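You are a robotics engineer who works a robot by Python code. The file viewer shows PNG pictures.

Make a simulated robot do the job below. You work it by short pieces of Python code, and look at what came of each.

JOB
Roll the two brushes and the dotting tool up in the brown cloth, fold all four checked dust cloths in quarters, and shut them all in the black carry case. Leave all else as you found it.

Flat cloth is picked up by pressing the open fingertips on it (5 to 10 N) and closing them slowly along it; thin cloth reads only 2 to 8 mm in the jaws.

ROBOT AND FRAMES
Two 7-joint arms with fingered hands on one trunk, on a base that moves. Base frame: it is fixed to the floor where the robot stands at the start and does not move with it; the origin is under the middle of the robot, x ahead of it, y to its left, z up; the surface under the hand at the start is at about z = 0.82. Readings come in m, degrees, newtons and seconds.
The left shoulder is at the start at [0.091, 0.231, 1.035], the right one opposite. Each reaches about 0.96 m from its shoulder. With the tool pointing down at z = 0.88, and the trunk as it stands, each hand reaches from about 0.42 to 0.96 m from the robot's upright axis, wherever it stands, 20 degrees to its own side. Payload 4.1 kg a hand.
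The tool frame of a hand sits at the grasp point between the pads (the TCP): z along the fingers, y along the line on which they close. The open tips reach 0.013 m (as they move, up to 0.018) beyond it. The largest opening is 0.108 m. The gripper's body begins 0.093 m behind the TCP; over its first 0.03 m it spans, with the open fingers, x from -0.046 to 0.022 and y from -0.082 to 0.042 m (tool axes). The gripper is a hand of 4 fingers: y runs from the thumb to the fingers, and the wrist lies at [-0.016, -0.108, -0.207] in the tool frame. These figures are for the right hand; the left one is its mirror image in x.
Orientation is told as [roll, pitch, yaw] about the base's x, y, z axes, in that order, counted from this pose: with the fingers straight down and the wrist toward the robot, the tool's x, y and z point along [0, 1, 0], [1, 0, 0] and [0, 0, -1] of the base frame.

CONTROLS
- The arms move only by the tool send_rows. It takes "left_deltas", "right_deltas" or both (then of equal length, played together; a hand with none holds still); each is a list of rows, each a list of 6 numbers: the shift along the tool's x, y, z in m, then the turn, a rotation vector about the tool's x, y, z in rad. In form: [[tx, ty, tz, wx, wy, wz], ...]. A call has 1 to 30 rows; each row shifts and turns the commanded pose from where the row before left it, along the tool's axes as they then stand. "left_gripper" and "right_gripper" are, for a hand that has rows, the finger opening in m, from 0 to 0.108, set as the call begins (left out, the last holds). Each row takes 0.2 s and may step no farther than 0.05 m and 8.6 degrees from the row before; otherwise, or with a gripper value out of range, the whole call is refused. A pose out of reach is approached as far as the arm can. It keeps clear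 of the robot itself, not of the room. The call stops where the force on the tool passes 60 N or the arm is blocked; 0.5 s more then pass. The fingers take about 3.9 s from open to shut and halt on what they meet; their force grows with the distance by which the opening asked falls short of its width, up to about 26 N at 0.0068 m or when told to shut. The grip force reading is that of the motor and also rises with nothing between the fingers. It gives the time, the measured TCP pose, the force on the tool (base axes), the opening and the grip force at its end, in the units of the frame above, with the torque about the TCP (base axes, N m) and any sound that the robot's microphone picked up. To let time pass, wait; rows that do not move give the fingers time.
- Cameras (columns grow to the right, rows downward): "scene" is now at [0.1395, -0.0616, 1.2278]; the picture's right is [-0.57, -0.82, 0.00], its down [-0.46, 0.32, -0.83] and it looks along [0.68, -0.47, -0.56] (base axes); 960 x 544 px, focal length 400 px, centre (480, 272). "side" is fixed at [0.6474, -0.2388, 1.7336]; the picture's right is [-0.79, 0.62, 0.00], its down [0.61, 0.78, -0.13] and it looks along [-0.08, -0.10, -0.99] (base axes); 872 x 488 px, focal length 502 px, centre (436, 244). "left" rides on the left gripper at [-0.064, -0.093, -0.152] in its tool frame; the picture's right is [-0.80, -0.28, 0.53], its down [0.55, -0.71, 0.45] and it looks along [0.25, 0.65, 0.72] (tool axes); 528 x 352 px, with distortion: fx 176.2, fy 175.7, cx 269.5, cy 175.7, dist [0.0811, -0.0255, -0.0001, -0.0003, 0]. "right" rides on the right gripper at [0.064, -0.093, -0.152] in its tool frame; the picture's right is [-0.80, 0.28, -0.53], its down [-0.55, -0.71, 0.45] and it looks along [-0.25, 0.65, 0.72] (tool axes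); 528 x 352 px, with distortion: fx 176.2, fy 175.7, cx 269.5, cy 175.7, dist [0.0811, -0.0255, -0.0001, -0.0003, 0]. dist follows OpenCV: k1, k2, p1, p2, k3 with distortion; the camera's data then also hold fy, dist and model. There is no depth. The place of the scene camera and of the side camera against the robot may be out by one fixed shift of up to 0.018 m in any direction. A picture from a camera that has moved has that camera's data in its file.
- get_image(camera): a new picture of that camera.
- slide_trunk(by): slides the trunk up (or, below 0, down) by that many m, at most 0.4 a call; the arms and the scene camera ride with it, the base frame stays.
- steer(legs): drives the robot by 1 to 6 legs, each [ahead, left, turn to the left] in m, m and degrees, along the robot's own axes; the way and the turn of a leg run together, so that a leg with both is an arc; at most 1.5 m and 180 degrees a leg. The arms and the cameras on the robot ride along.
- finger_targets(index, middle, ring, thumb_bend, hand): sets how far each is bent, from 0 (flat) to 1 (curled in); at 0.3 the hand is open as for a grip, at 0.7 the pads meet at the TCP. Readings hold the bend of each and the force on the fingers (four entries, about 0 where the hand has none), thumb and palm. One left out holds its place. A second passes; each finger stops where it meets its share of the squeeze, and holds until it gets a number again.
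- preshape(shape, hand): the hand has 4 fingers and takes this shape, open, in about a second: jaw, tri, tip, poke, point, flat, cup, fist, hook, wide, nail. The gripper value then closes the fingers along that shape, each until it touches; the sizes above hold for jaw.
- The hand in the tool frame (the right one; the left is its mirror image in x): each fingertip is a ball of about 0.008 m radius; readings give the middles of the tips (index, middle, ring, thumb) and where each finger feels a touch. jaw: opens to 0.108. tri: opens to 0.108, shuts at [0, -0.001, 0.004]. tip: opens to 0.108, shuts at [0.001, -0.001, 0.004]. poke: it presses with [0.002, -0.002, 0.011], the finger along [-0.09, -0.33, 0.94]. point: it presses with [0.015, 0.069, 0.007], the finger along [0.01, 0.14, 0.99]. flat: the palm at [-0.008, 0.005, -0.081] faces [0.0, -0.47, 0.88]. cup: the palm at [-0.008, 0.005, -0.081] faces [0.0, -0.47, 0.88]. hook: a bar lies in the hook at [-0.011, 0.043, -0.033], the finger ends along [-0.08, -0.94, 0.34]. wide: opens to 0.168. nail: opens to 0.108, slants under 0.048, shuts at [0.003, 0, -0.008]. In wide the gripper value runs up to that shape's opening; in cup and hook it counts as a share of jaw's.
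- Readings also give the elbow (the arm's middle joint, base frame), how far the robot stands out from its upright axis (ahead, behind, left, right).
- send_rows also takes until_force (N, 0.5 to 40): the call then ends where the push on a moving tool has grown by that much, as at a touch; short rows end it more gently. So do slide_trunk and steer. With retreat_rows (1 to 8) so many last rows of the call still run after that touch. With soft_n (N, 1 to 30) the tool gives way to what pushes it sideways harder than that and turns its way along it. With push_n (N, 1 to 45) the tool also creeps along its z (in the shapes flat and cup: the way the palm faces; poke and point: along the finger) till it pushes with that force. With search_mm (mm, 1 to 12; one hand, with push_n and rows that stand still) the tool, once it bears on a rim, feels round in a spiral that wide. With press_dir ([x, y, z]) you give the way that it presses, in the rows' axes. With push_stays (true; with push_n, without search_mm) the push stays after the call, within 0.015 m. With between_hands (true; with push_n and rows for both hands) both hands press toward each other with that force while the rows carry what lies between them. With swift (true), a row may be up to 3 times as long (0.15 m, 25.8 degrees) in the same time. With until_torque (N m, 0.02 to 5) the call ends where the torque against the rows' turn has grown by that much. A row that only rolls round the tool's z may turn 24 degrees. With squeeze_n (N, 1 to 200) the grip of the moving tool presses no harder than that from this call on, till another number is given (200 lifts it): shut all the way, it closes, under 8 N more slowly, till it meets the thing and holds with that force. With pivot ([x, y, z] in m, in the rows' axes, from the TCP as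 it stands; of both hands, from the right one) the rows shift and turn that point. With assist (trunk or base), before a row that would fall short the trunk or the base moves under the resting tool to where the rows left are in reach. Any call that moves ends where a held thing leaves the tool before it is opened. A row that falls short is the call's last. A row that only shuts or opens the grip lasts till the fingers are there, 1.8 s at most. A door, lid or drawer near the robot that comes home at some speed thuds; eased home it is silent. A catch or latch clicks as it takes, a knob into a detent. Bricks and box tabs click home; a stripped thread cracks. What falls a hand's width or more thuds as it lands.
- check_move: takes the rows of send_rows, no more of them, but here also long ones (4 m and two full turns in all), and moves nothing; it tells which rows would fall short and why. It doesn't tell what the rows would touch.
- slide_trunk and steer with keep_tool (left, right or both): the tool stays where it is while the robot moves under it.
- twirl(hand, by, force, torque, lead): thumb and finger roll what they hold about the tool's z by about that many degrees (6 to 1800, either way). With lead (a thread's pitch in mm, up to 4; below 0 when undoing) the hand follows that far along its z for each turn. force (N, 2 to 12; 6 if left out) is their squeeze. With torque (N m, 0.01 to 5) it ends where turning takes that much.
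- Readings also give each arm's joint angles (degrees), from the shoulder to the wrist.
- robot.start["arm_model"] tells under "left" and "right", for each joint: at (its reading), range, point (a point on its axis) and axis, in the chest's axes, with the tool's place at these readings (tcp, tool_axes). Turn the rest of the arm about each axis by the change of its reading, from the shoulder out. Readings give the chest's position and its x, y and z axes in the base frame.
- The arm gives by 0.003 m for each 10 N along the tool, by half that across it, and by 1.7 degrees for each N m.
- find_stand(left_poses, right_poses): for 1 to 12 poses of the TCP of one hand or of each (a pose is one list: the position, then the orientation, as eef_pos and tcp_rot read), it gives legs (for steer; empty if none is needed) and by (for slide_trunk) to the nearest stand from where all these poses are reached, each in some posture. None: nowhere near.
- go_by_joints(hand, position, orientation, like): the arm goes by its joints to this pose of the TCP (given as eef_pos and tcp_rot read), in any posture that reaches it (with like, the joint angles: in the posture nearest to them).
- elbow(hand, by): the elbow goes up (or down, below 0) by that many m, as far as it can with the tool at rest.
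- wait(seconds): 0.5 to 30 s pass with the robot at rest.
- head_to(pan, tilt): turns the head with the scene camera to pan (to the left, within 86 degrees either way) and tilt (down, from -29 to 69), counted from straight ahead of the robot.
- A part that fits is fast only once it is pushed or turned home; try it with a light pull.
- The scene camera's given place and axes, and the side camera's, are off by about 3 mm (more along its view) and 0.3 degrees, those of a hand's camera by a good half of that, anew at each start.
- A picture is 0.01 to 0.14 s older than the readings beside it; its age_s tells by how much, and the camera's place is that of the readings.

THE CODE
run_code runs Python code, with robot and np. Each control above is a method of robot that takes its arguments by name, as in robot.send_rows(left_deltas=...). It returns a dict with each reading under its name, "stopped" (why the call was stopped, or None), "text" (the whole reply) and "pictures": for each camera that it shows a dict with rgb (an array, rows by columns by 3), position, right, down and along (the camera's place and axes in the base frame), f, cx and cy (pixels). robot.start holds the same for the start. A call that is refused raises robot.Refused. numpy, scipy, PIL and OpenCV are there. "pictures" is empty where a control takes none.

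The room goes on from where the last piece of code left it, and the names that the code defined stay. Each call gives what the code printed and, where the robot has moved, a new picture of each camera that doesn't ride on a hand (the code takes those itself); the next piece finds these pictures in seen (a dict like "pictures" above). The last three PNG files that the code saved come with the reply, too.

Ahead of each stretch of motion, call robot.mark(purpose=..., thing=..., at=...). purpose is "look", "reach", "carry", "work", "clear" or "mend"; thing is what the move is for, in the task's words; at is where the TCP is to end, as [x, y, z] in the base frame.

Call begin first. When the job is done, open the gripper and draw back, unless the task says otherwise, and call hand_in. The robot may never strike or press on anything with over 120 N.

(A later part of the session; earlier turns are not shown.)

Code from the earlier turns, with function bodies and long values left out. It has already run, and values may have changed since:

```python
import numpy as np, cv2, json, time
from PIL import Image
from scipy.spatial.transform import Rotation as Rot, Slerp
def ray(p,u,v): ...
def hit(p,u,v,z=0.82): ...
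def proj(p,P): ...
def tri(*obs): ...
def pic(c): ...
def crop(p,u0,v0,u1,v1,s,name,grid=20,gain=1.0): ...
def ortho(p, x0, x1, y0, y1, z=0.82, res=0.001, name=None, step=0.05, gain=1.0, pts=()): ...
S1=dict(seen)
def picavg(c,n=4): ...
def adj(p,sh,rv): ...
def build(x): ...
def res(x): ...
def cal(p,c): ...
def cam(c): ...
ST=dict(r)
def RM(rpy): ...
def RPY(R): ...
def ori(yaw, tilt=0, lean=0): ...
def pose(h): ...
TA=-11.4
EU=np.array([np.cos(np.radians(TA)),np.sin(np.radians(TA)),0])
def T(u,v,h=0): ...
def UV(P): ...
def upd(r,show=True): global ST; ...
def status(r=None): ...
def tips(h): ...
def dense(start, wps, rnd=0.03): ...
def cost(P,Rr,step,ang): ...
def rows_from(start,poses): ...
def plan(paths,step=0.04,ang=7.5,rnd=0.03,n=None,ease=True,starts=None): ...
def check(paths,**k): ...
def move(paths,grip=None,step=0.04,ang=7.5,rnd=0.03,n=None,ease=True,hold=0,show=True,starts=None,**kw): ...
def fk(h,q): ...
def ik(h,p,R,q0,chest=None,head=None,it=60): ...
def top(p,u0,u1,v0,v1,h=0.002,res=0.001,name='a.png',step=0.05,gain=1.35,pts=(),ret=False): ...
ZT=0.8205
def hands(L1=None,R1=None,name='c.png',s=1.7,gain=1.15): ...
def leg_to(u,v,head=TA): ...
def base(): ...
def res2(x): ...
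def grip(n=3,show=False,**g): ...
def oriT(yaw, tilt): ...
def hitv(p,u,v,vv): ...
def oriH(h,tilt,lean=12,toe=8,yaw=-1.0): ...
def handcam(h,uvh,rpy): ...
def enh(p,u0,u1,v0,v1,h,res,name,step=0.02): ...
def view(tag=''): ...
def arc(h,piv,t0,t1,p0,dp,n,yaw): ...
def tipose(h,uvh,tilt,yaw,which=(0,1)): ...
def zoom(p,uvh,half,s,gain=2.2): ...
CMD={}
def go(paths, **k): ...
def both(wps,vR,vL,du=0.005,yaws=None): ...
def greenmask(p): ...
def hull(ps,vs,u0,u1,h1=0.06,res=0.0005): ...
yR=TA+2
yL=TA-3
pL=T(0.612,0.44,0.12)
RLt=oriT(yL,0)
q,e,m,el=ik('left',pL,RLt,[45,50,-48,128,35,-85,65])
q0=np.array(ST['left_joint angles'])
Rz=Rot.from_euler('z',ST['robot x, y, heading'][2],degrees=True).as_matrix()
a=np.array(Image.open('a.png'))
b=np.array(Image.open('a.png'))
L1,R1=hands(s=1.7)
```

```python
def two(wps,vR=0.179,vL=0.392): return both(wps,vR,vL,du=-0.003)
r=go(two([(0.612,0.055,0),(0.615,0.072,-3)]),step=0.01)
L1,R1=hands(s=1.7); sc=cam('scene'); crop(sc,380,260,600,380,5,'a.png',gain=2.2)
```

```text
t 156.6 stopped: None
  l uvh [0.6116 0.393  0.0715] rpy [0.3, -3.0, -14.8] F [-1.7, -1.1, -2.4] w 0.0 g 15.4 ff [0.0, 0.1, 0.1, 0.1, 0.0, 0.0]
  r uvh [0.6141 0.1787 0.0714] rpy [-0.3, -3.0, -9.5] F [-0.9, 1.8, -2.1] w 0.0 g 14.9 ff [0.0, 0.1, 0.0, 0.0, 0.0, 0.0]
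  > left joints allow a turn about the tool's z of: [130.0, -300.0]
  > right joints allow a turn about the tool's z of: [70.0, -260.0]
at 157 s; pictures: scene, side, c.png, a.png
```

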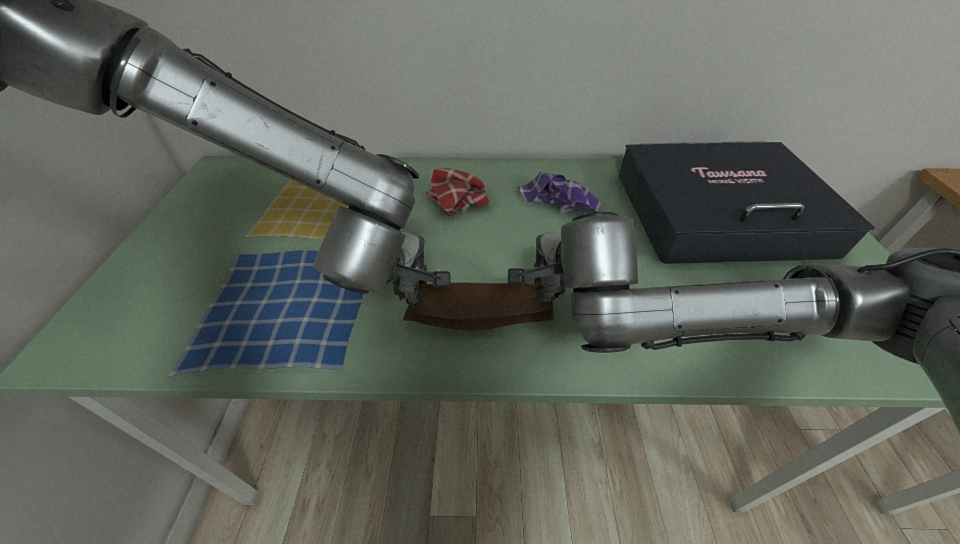

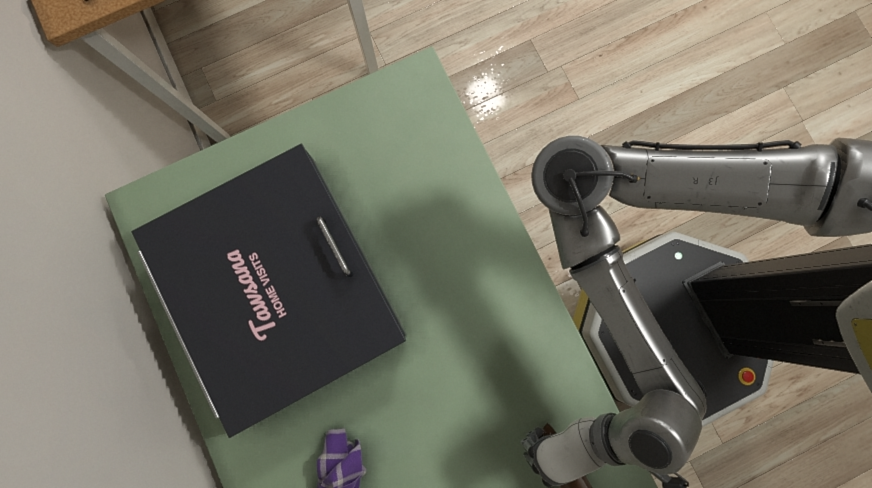

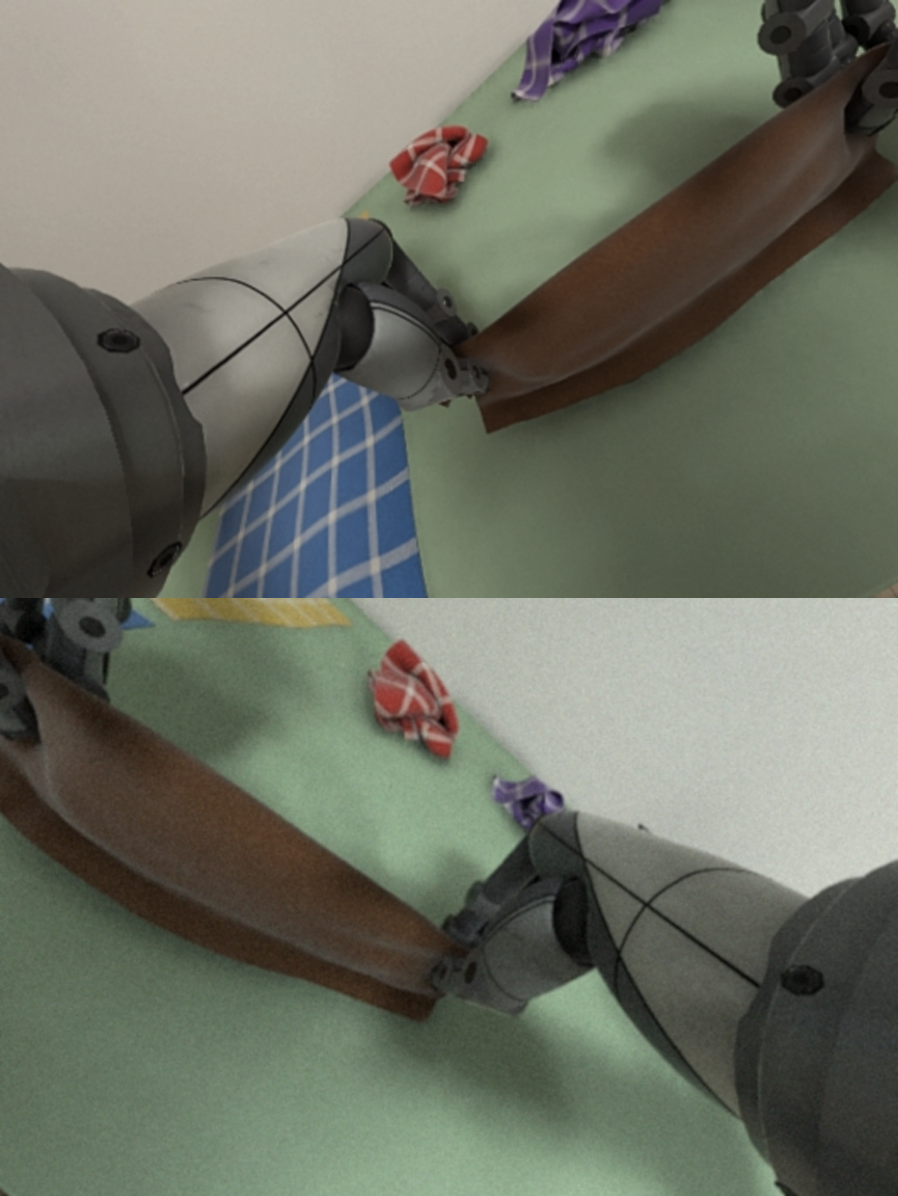

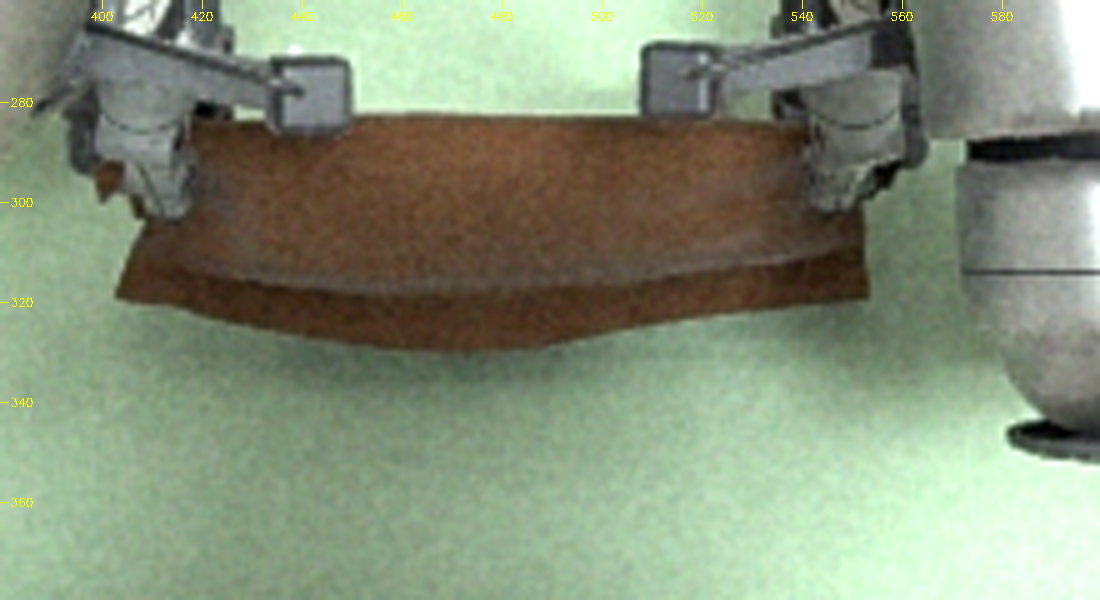

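```python
print(UV(tri((sc,402.7,319),(L1,286.7,254.3))[0]),UV(tri((sc,553.3,319),(R1,253,248.3))[0]))
def cross2(p1,curve1,p2,curve2):
    # points of a space curve from its two picture curves
    c2=np.array(curve2,float); d=np.r_[0,np.cumsum(np.linalg.norm(np.diff(c2,axis=0),axis=1))]; t=np.linspace(0,d[-1],150)
    c2=np.stack([np.interp(t,d,c2[:,0]),np.interp(t,d,c2[:,1])],1); out=[]
    for uv in curve1:
        rs=[tri((p1,*uv),(p2,*w)) for w in c2]; i=np.argmin([sum(x[1]) for x in rs]); out.append(np.r_[UV(rs[i][0]),sum(rs[i][1])])
    return np.array(out)
Lc=np.array([(487,432),(560,412),(630,382),(700,342),(760,293),(820,250),(897,180)])/1.7
Rc=(np.array([(0,818),(80,875),(160,925),(240,958),(320,978),(430,1020)])-[0,598])/1.7
print(cross2(sc,[(440,326.5),(470,330),(500,326),(530,321)],L1,Lc)); print(cross2(sc,[(440,326.5),(470,330),(500,326),(530,321)],R1,Rc))
c=check(two([(0.615,0.072,-22),(0.60,0.04,-22),(0.55,0.02,-20)]),step=0.01,ang=4)
```

```text
[0.5821 0.4131 0.0339] [0.5932 0.1607 0.0228]
[[0.5678 0.3516 0.0343 0.0007]
 [0.5677 0.3024 0.0248 0.0003]
 [0.5716 0.2532 0.0308 0.0002]
 [0.5771 0.2041 0.0368 0.0003]]
[[0.5712 0.3519 0.0297 0.0001]
 [0.5711 0.3029 0.02   0.0005]
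 [0.5796 0.2529 0.0195 0.0007]
 [0.5884 0.2015 0.0217 0.0004]]
15 rows: every row is in reach
left fingertips at the last pose, as now bent (base frame): [[0.614, 0.265, 0.837], [0.621, 0.284, 0.836], [0.62, 0.303, 0.841], [0.604, 0.278, 0.832]]
right fingertips at the last pose, as now bent (base frame): [[0.58, 0.075, 0.838], [0.575, 0.056, 0.837], [0.57, 0.041, 0.841], [0.564, 0.069, 0.833]]
at 157 s; pictures: scene, side
```

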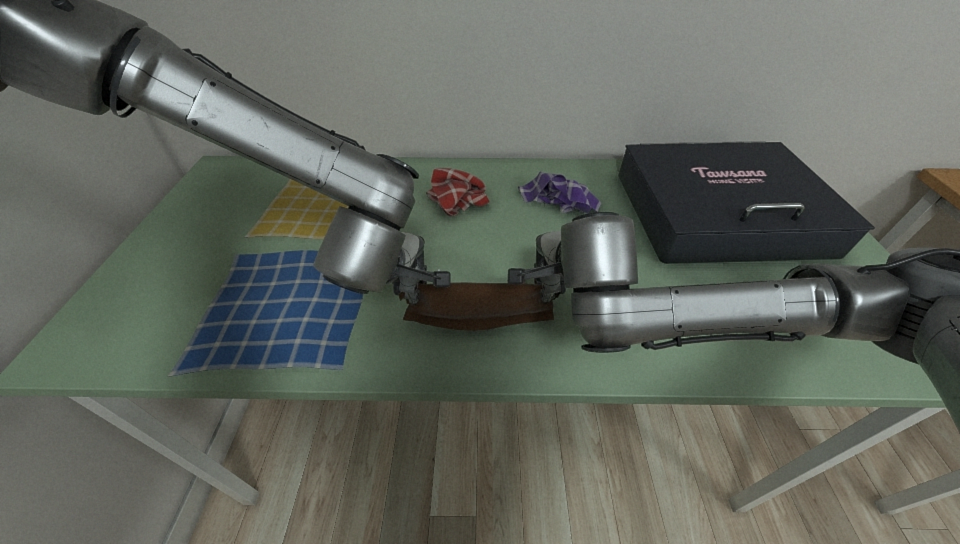

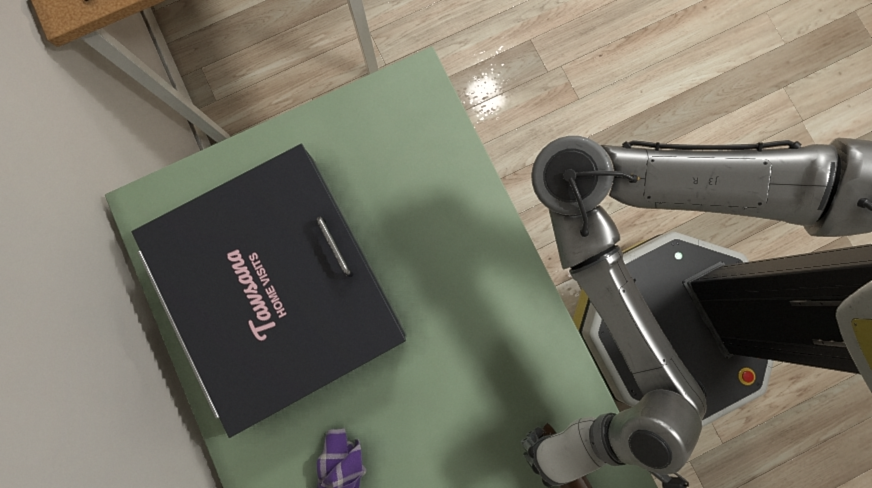

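```python
r=go(two([(0.625,0.07,-24),(0.612,0.053,-25),(0.585,0.038,-25),(0.558,0.026,-22)]),step=0.008,ang=4); print(tips('left'),tips('right'))
L1,R1=hands(s=1.7); sd=cam('side'); crop(sd,470,380,610,488,6,'b.png',grid=10,gain=2)
```

```text
t 161.4 stopped: None
  l uvh [0.5545 0.3929 0.0252] rpy [1.2, -22.0, -14.9] F [-0.4, 0.0, -2.2] w 0.0 g 14.1 ff [0.0, 0.0, 0.0, 0.0, 0.0, 0.0]
  r uvh [0.557  0.179  0.0255] rpy [-0.6, -22.0, -9.5] F [0.7, 1.6, -2.2] w 0.0 g 14.5 ff [0.1, 0.0, 0.0, 0.1, 0.0, 0.1]
  > left joints allow a turn about the tool's z of: [0.0, -330.0]
  > right joints allow a turn about the tool's z of: [50.0, -240.0]
[[0.5575 0.3829 0.0226]
 [0.5601 0.4032 0.0209]
 [0.5556 0.4206 0.0261]
 [0.5458 0.3932 0.0161]] [[0.5614 0.1872 0.0222]
 [0.5613 0.1682 0.0222]
 [0.558  0.152  0.0253]
 [0.5469 0.1785 0.0174]]
at 161 s; pictures: scene, side, c.png, b.png
```

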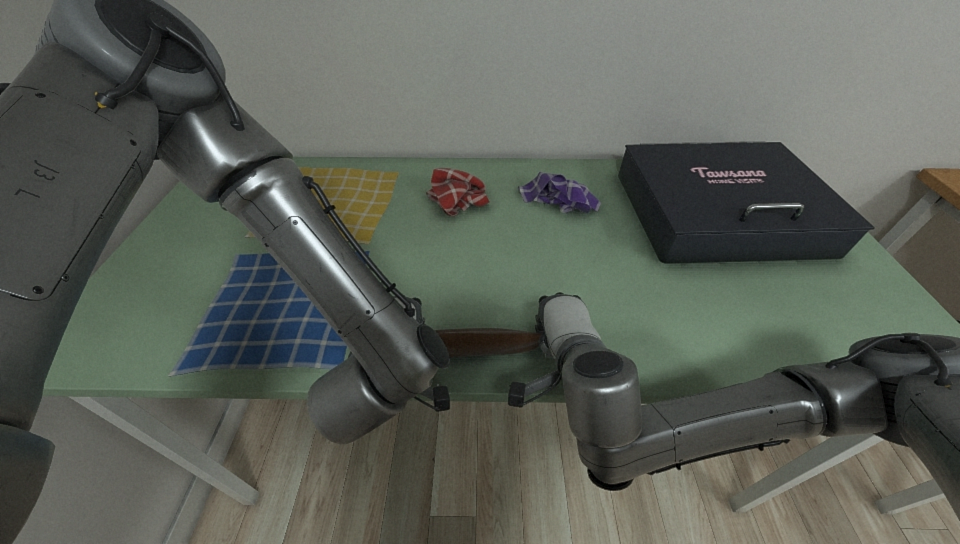

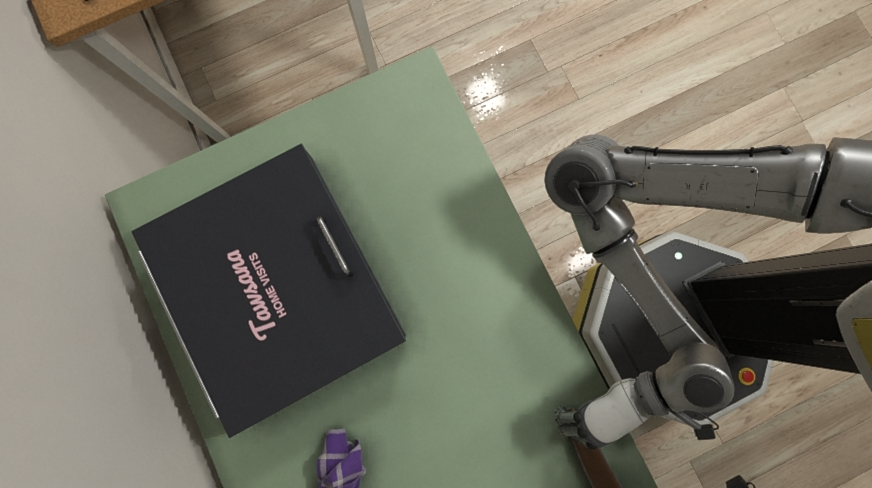

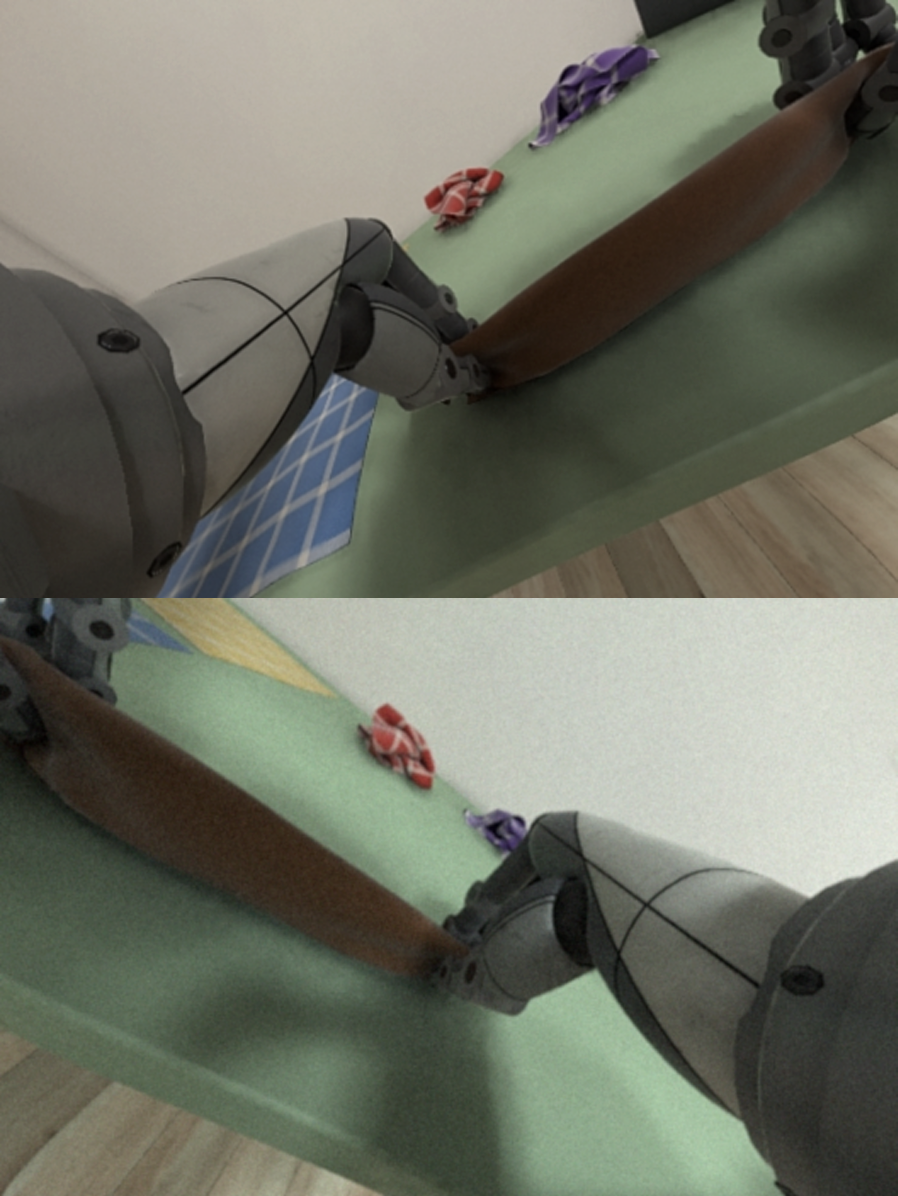

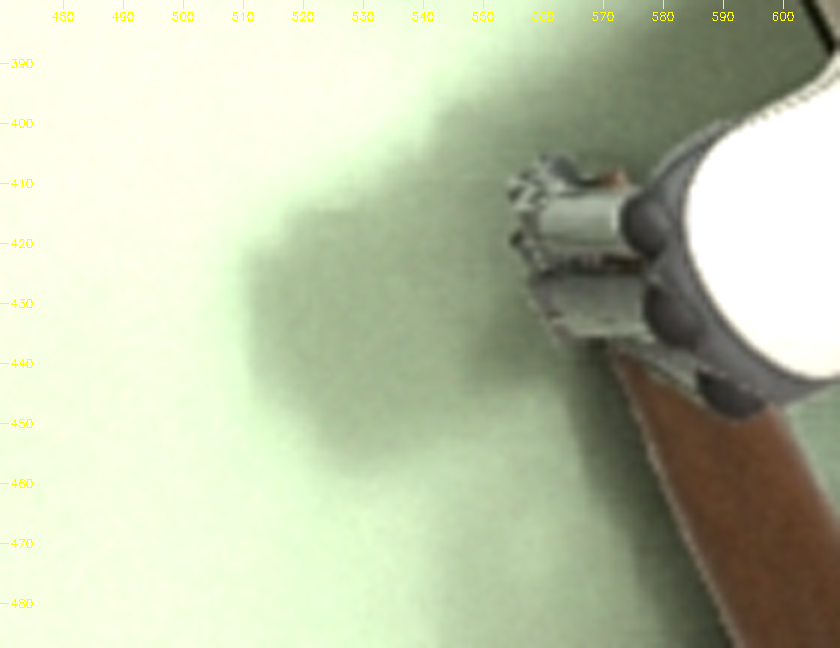

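```python
r=go(two([(0.553,0.0225,-20)]),step=0.004,show=False)
robot.mark(purpose='clear',thing='the roll of brown cloth',at=T(0.6,0.10,0.10).tolist())
r=go(two([(0.553,0.023,-18)]),n=5,ease=False,grip={'left':0.03,'right':0.03},show=False)
paths={'right':[(T(0.545,0.165,0.06),oriT(yR,-15)),(T(0.60,0.10,0.10),oriT(yR,0))],'left':[(T(0.542,0.406,0.06),oriT(yL,-15)),(T(0.60,0.56,0.11),oriT(yL,0))]}
r=go(paths,step=0.03,ang=5); print(ST['left_joint angles'])
L1,R1=hands(s=1.7); sc=cam('scene'); sd=cam('side')
top(sc,0.48,0.66,0.13,0.45,h=0.012,res=0.0004,name='a.png',step=0.02,gain=2.2)
crop(sd,520,380,660,488,6,'b.png',grid=10,gain=2)
```

```text
t 166.7 stopped: None
  l uvh [0.5994 0.5607 0.109 ] rpy [0.1, -0.3, -14.7] F [-2.6, -0.6, 0.2] w 0.0304 g 0.0 ff [0.0, 0.0, 0.1, 0.0, 0.0, 0.0]
  r uvh [0.5988 0.1011 0.0994] rpy [0.1, 0.0, -9.3] F [-0.7, 2.6, -1.2] w 0.0288 g 0.0 ff [0.0, 0.1, 0.0, 0.0, 0.0, 0.0]
  > left joints allow a turn about the tool's z of: [20.0, -320.0]
  > right joints allow a turn about the tool's z of: [80.0, -250.0]
[108.5, 75.3, -123.7, 120.0, -127.0, 40.0, -96.2]
at 168 s; pictures: scene, side, c.png, a.png, b.png
```

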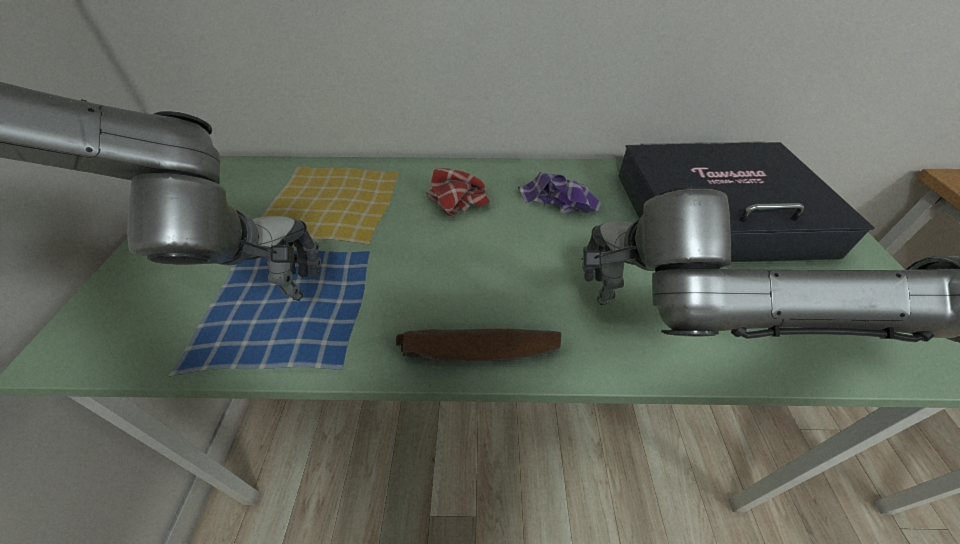

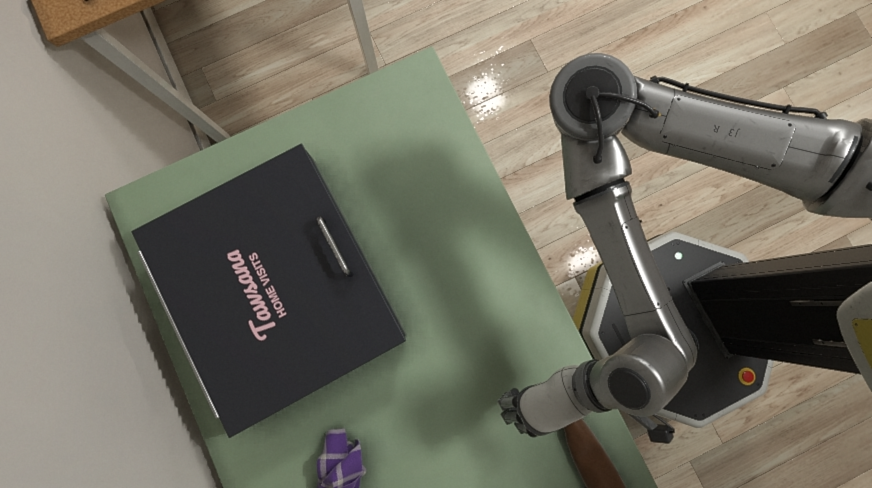

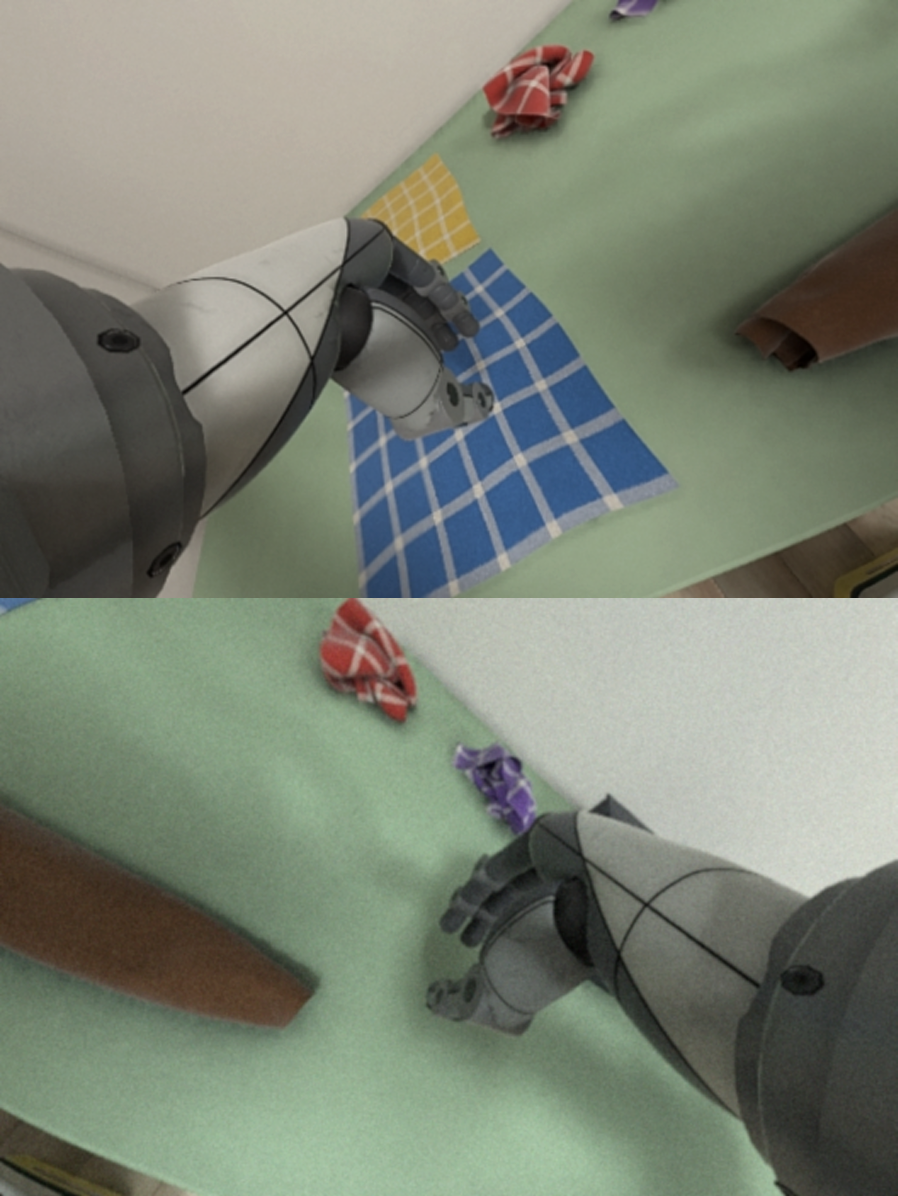

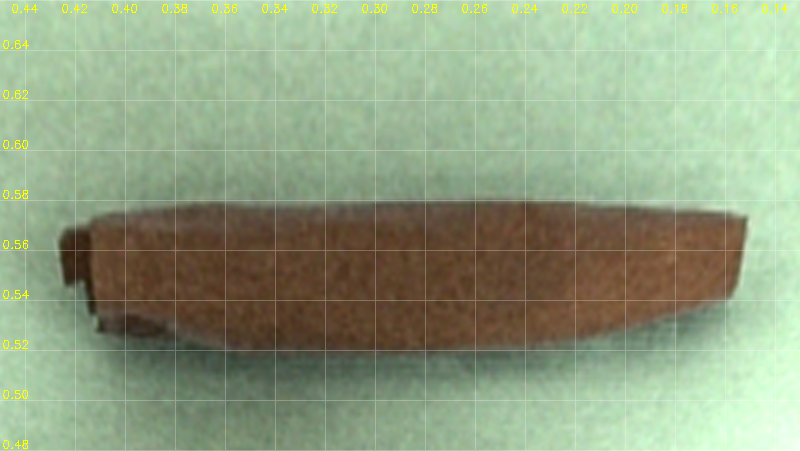

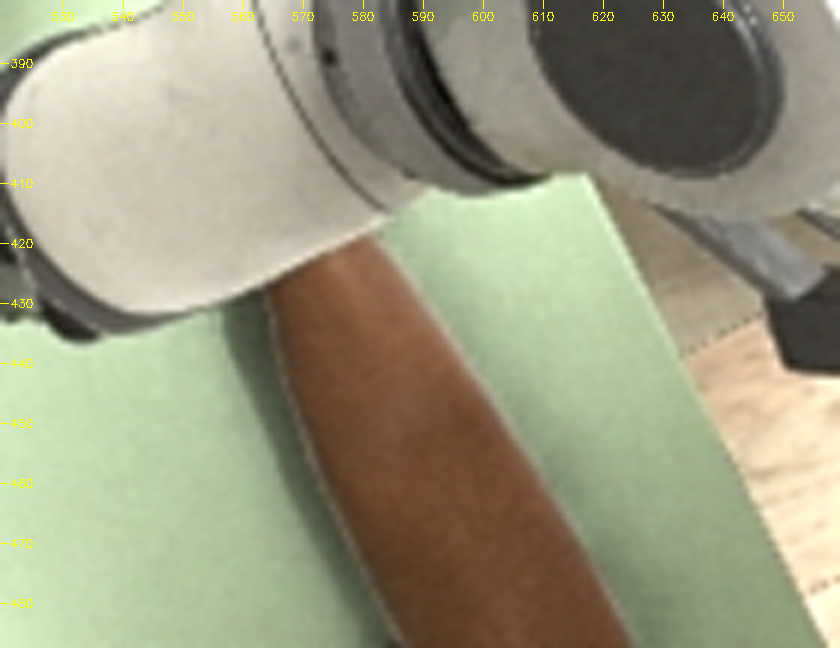

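```python
def hitu(p,u,v,uu):
    d=ray(p,u,v); t=(uu-p['position']@EU)/(d@EU); return UV(p['position']+t*d)
Image.fromarray(np.clip(cv2.resize(sc['rgb'][0:544,0:400],None,fx=2,fy=2)*2.0,0,255).astype(np.uint8)).save('a.png')
print('corner',[hitu(sc,*uv,1.145) for uv in [(78,3),(130,85),(180,163)]])
print('table left corners',UV(hit(sc,203,156,ZT)),UV(hit(sc,0,375,ZT)))
print('leg foot',UV(hit(sc,250,502,0)),'wall foot',[UV(hit(sc,*uv,0)) for uv in [(240,402),(205,470),(170,540)]])
s2=cal(S1['scene'],'scene')
print(ST['stands out'],ST['left_elbow'],UV(ST['left_elbow']))
```

```text
corner [array([1.145 , 1.1086, 0.3503]), array([1.145 , 1.1066, 0.187 ]), array([ 1.145 ,  1.1026, -0.0198])]
table left corners [1.1477 1.0314 0.    ] [0.498 1.042 0.   ]
leg foot [ 0.5131  0.998  -0.8205] wall foot [array([ 0.8383,  1.1631, -0.8205]), array([ 0.6056,  1.1811, -0.8205]), array([ 0.4137,  1.193 , -0.8205])]
[0.62, 0.29, 0.6, 0.59] [0.502, 0.706, 1.36] [0.3526 0.7913 0.5395]
at 168 s; pictures: a.png
```

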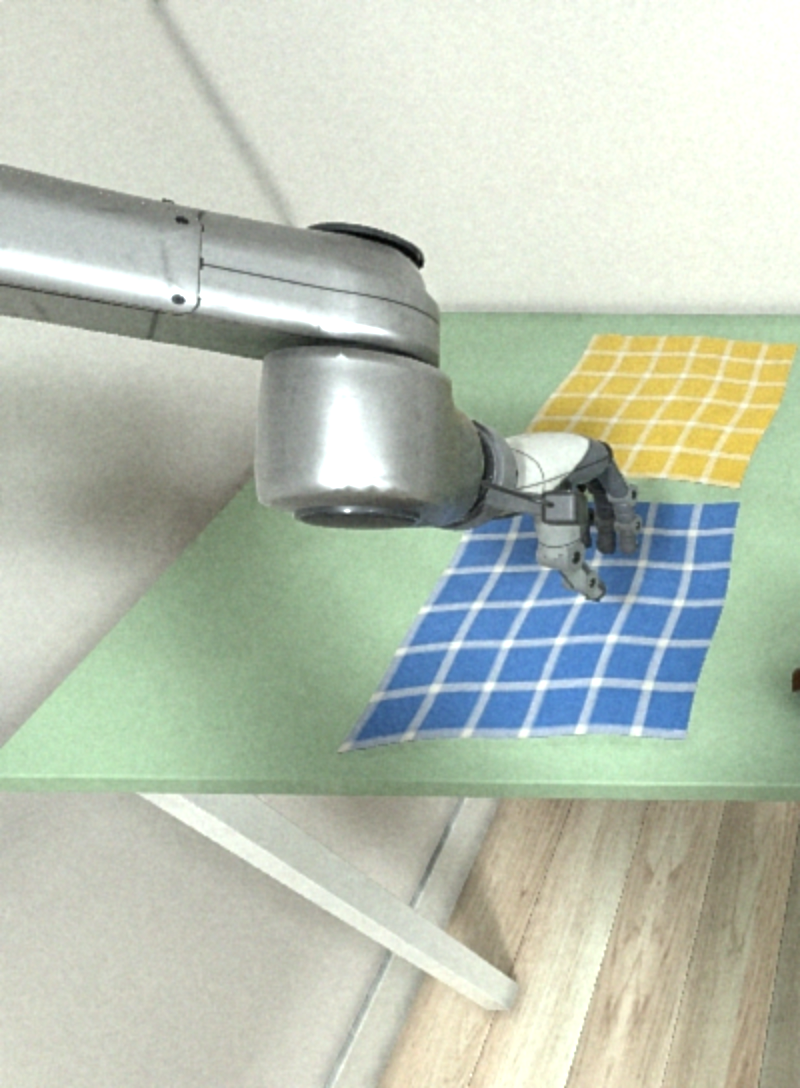

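```python
pL=T(0.575,0.55,0.11); RLt=ori(TA-14)
q,e,m,el=ik('left',pL,RLt,[25,55,-30,128,45,-75,45]); print(q,e,m,UV(el))
q0=np.array(ST['left_joint angles'])
for f in np.linspace(0,1,7):
    x,X,pts,_=fk('left',q0+f*(q-q0)); print(round(f,2),UV(Rz@x+ST['chest position']).round(3),UV(Rz@pts[3]+ST['chest position']).round(3))
robot.mark(purpose='reach',thing='the blue dust cloth',at=T(0.64,0.745,0.05).tolist())
try:
    r=upd(robot.go_by_joints(hand='left',position=pL.tolist(),orientation=RPY(RLt).tolist(),like=q.tolist())); print(ST['left_joint angles'],UV(ST['left_elbow']))
except robot.Refused as ex: print('refused',ex)
CMD.pop('left',None)
```

```text
[ 30.9247  71.5845 -41.4568 138.8421  42.1961 -71.9736  57.7106] 3.7791704054223116e-05 5.1578784497394 [0.2694 0.8625 0.2731]
0.0 [0.598 0.562 0.112] [0.353 0.794 0.539]
0.17 [0.524 0.384 0.153] [0.366 0.804 0.493]
0.33 [0.536 0.303 0.27 ] [0.369 0.815 0.444]
0.5 [0.612 0.334 0.341] [0.36  0.828 0.395]
0.67 [0.673 0.422 0.309] [0.34  0.84  0.349]
0.83 [0.663 0.504 0.209] [0.309 0.852 0.308]
1.0 [0.575 0.55  0.11 ] [0.269 0.863 0.274]
t 171.8 stopped: None
  l uvh [0.5744 0.5504 0.109 ] rpy [0.0, 0.2, -25.6] F [-0.8, -0.2, -2.0] w 0.0304 g 0.1 ff [0.0, 0.0, 0.1, 0.1, 0.0, 0.1]
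  r uvh [0.5988 0.1012 0.0996] rpy [0.1, 0.0, -9.3] F [0.2, -0.1, -1.1] w 0.0288 g 0.0 ff [0.0, 0.0, 0.0, 0.1, 0.0, 0.0]
[30.2, 71.9, -40.5, 139.3, 42.5, -71.9, 57.3] [0.2648 0.8623 0.2745]
at 172 s; pictures: scene, side
```

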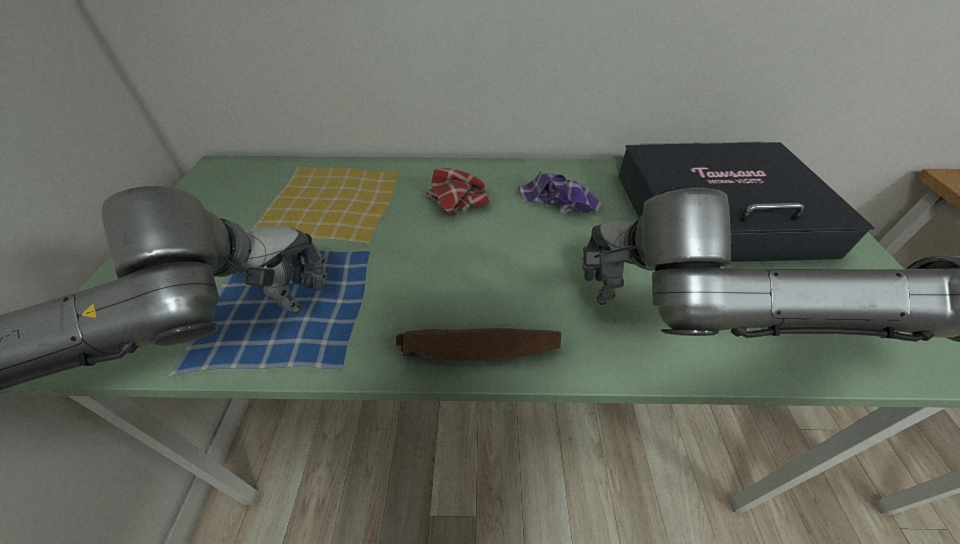

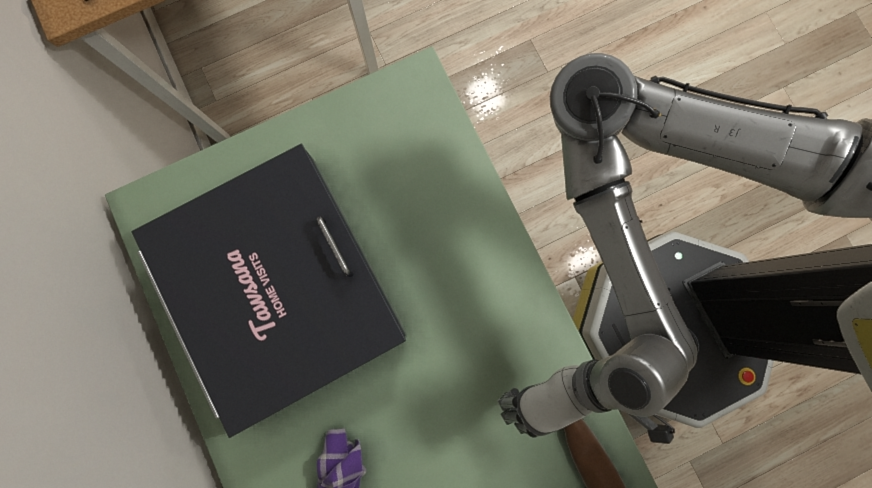

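```python
def test(stand,items,dz=0.0):
    ch=T(stand[0],stand[1])*[1,1,0]+[0,0,ST['chest position'][2]+dz]+0.008*EU
    for h,uvh,R in items:
        q,e,m,el=ik(h,T(*uvh),R,ST[h+'_joint angles'],ch,TA+stand[2],it=120)
        print('  ',h[0],uvh,np.round(q).astype(int).tolist(),'err %.3f margin %d'%(e,m),'elbow',UV(el).round(2))
items=[('left',(0.637,0.745,0.01),oriT(TA,0)),('right',(0.645,0.53,0.01),oriT(TA,0)),('left',(0.62,0.745,0.16),oriT(TA,0)),('left',(0.77,0.745,0.02),oriT(TA,40)),('right',(0.77,0.53,0.02),oriT(TA,40)),
       ('left',(0.955,0.735,0.01),oriT(TA,0)),('right',(0.935,0.53,0.01),oriT(TA,0)),('right',(0.70,0.64,0.01),oriT(TA+90,0)),('left',(0.70,0.64,0.01),oriT(TA-90,0))]
for st in [(0.16,0.36,12),(0.19,0.37,12),(0.17,0.38,0)]:
    print(st); test(st,items)
```

```text
(0.16, 0.36, 12)
   l (0.637, 0.745, 0.01) [27, 68, -53, 129, 28, -62, 61] err 0.000 margin 14 elbow [0.26 0.97 0.24]
   r (0.645, 0.53, 0.01) [76, 21, -97, 118, 38, -98, 130] err 0.000 margin 16 elbow [0.67 0.21 0.29]
   l (0.62, 0.745, 0.16) [42, 82, -48, 142, 50, -68, 64] err 0.000 margin 2 elbow [0.26 0.99 0.35]
   l (0.77, 0.745, 0.02) [73, 45, -81, 75, 89, -78, 32] err 0.000 margin 37 elbow [0.5  0.85 0.33]
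   r (0.77, 0.53, 0.02) [81, 22, -84, 76, 89, -77, 81] err 0.000 margin 38 elbow [0.68 0.21 0.33]
   l (0.955, 0.735, 0.01) [60, 32, -56, 60, 49, -52, 29] err 0.000 margin 54 elbow [0.51 0.8  0.24]
   r (0.935, 0.53, 0.01) [69, 16, -74, 65, 35, -72, 83] err 0.000 margin 39 elbow [0.65 0.22 0.25]
   r (0.7, 0.64, 0.01) [67, 20, -75, 92, 64, -49, 8] err 0.000 margin 42 elbow [0.66 0.19 0.25]
   l (0.7, 0.64, 0.01) [51, 52, -55, 101, 100, -67, -53] err 0.000 margin 42 elbow [0.41 0.91 0.25]
(0.19, 0.37, 12)
   l (0.637, 0.745, 0.01) [24, 70, -53, 134, 24, -63, 64] err 0.000 margin 9 elbow [0.27 0.98 0.24]
   r (0.645, 0.53, 0.01) [77, 20, -99, 123, 39, -101, 136] err 0.000 margin 14 elbow [0.7  0.22 0.29]
   l (0.62, 0.745, 0.16) [36, 83, -43, 144, 48, -70, 66] err 0.030 margin 0 elbow [0.27 1.   0.35]
   l (0.77, 0.745, 0.02) [72, 49, -82, 85, 88, -77, 38] err 0.000 margin 38 elbow [0.51 0.88 0.34]
   r (0.77, 0.53, 0.02) [81, 26, -85, 85, 88, -76, 87] err 0.000 margin 39 elbow [0.71 0.2  0.34]
   l (0.955, 0.735, 0.01) [57, 36, -57, 71, 46, -55, 36] err 0.000 margin 58 elbow [0.51 0.83 0.23]
   r (0.935, 0.53, 0.01) [67, 20, -76, 75, 34, -76, 88] err 0.000 margin 39 elbow [0.69 0.2  0.25]
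   r (0.7, 0.64, 0.01) [66, 22, -76, 99, 59, -51, 14] err 0.000 margin 44 elbow [0.69 0.19 0.24]
   l (0.7, 0.64, 0.01) [50, 55, -56, 108, 98, -65, -49] err 0.000 margin 35 elbow [0.43 0.93 0.25]
(0.17, 0.38, 0)
   l (0.637, 0.745, 0.01) [8, 82, -44, 137, 19, -58, 75] err 0.000 margin 6 elbow [0.29 1.   0.29]
   r (0.645, 0.53, 0.01) [78, 11, -97, 113, 37, -95, 125] err 0.000 margin 19 elbow [0.63 0.19 0.29]
   l (0.62, 0.745, 0.16) [-2, 103, -15, 144, 44, -56, 77] err 0.058 margin 0 elbow [0.27 1.   0.45]
   l (0.77, 0.745, 0.02) [65, 65, -78, 93, 88, -75, 42] err 0.000 margin 39 elbow [0.52 0.9  0.35]
   r (0.77, 0.53, 0.02) [84, 7, -84, 64, 90, -78, 73] err 0.000 margin 29 elbow [0.64 0.23 0.33]
   l (0.955, 0.735, 0.01) [48, 51, -52, 80, 45, -55, 42] err 0.000 margin 59 elbow [0.52 0.86 0.23]
   r (0.935, 0.53, 0.01) [75, 2, -79, 52, 40, -65, 78] err 0.000 margin 24 elbow [0.62 0.25 0.26]
   r (0.7, 0.64, 0.01) [72, 8, -78, 85, 71, -48, 0] err 0.000 margin 30 elbow [0.62 0.2  0.25]
   l (0.7, 0.64, 0.01) [38, 67, -47, 114, 99, -60, -47] err 0.000 margin 29 elbow [0.44 0.94 0.27]
at 172 s; pictures: none, as the robot has not moved
```

```python
def drive(u,v,hd,**k):
    r=upd(robot.steer(legs=[leg_to(u,v,TA+hd)],**k)); CMD.clear(); print('base',base(),'elbows',UV(ST['left_elbow']).round(3),UV(ST['right_elbow']).round(3)); return r
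drive(0.14,0.36,13)
upd(robot.head_to(pan=8,tilt=48),False)
sc=cam('scene'); top(sc,0.45,1.15,0.2,0.95,res=0.0008,name='a.png')
```

```text
t 173.7 stopped: None
  l uvh [0.5965 0.7454 0.1101] rpy [0.0, 0.1, -12.3] F [-0.9, -2.0, -2.0] w 0.0304 g 0.0 ff [0.0, 0.1, 0.0, 0.0, 0.0, 0.1]
  r uvh [0.722  0.3138 0.1002] rpy [0.1, -0.1, 3.8] F [-0.7, 1.1, -2.5] w 0.0288 g 0.2 ff [0.0, 0.0, 0.1, 0.1, 0.0, 0.0]
base [ 0.141   0.3607 13.    ] elbows [0.225 0.979 0.274] [ 0.586 -0.072  0.305]
at 175 s; pictures: scene, side, a.png
```

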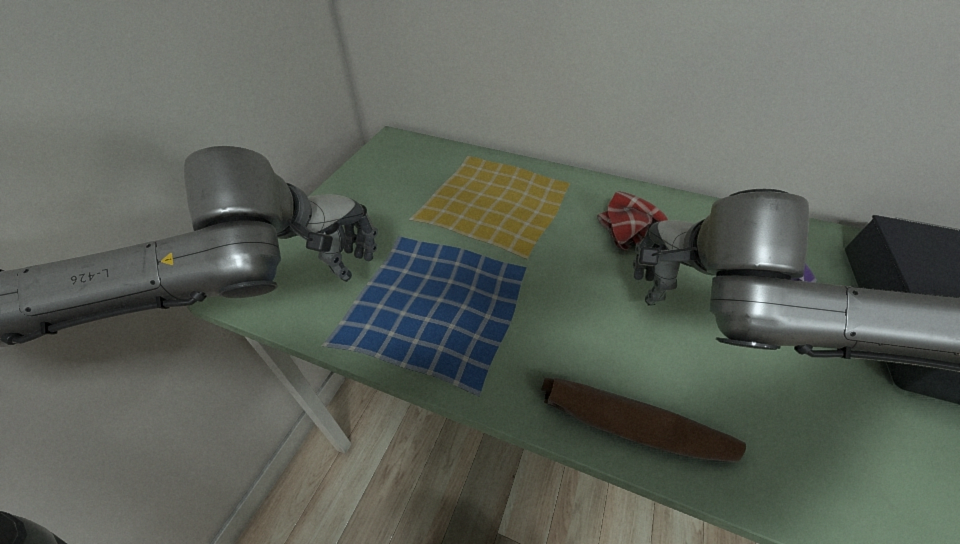

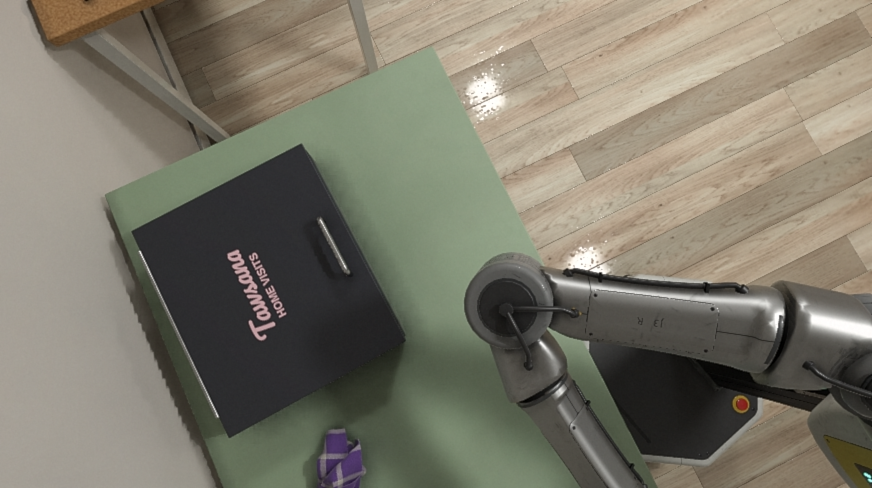

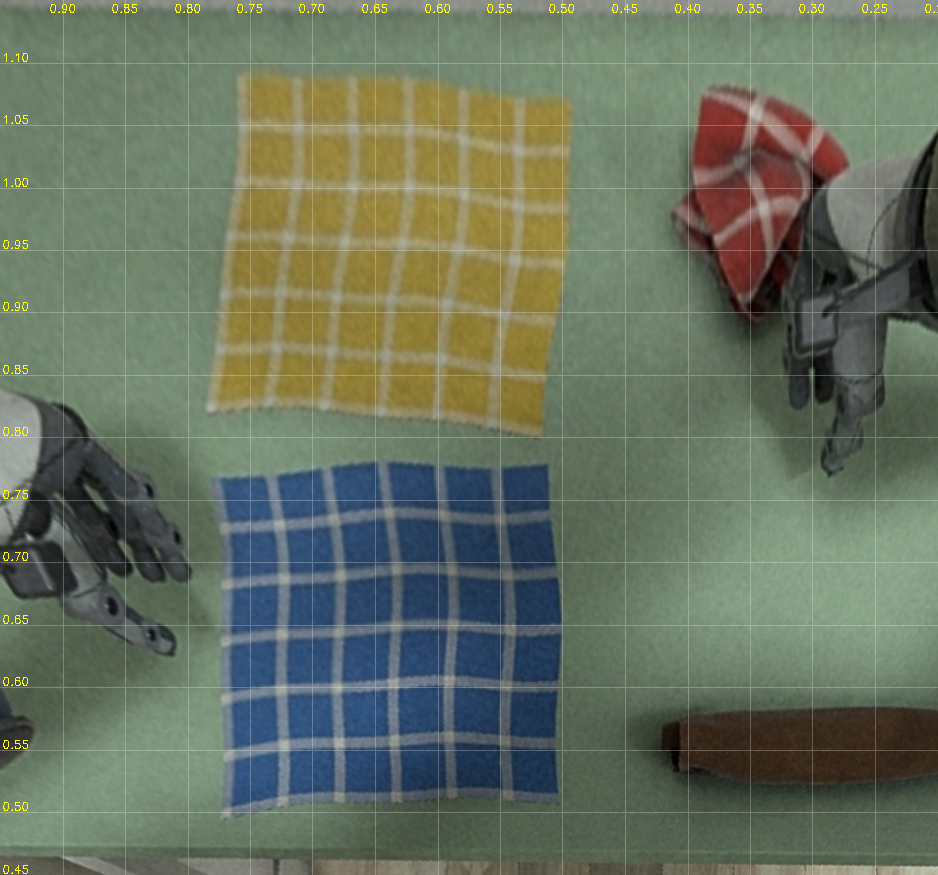

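```python
yR=TA+2; yL=TA+2
robot.mark(purpose='reach',thing='the blue dust cloth',at=T(0.643,0.529,0.012).tolist())
paths={'left':[(T(0.63,0.744,0.06),oriT(yL,0)),(T(0.634,0.744,0.035),oriT(yL,0))],'right':[(T(0.648,0.515,0.07),oriT(yR,0)),(T(0.643,0.529,0.035),oriT(yR,0))]}
c=check(paths,step=0.035)
if 'every row' in c['text']: r=go(paths,step=0.035,grip={'left':0.03,'right':0.03}); print(tips('left'),tips('right'),UV(ST['left_elbow']))
L1,R1=hands(s=1.5)
top(L1,0.48,0.82,0.46,0.82,res=0.0006,name='a.png',step=0.02); a=np.array(Image.open('a.png'))
top(R1,0.48,0.82,0.46,0.82,res=0.0006,name='a.png',step=0.02); b=np.array(Image.open('a.png'))
Image.fromarray(np.hstack([a,b])).save('a.png')
```

```text
9 rows: every row is in reach
left fingertips at the last pose, as now bent (base frame): [[0.79, 0.593, 0.852], [0.793, 0.611, 0.852], [0.796, 0.628, 0.856], [0.745, 0.609, 0.853]]
right fingertips at the last pose, as now bent (base frame): [[0.759, 0.396, 0.852], [0.756, 0.379, 0.851], [0.753, 0.361, 0.856], [0.711, 0.393, 0.853]]
t 177.6 stopped: None
  l uvh [0.6339 0.7445 0.0351] rpy [0.0, 0.1, -9.6] F [-1.4, -0.2, -0.2] w 0.0304 g 0.1 ff [0.0, 0.0, 0.0, 0.1, 0.0, 0.0]
  r uvh [0.6426 0.5295 0.0358] rpy [-0.1, 0.1, -9.5] F [-1.9, 1.8, 0.2] w 0.0288 g 0.0 ff [0.1, 0.0, 0.0, 0.1, 0.1, 0.0]
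  > left joints allow a turn about the tool's z of: [230.0, -40.0]
  > right joints allow a turn about the tool's z of: [50.0, -100.0]
[[0.6577 0.7374 0.0315]
 [0.6563 0.7553 0.0312]
 [0.6556 0.7731 0.0358]
 [0.6098 0.7443 0.0323]] [[0.6653 0.5393 0.0321]
 [0.6659 0.5211 0.0308]
 [0.6656 0.5029 0.0349]
 [0.6179 0.527  0.0324]] [0.2464 0.9535 0.2145]
at 178 s; pictures: scene, side, c.png, a.png
```

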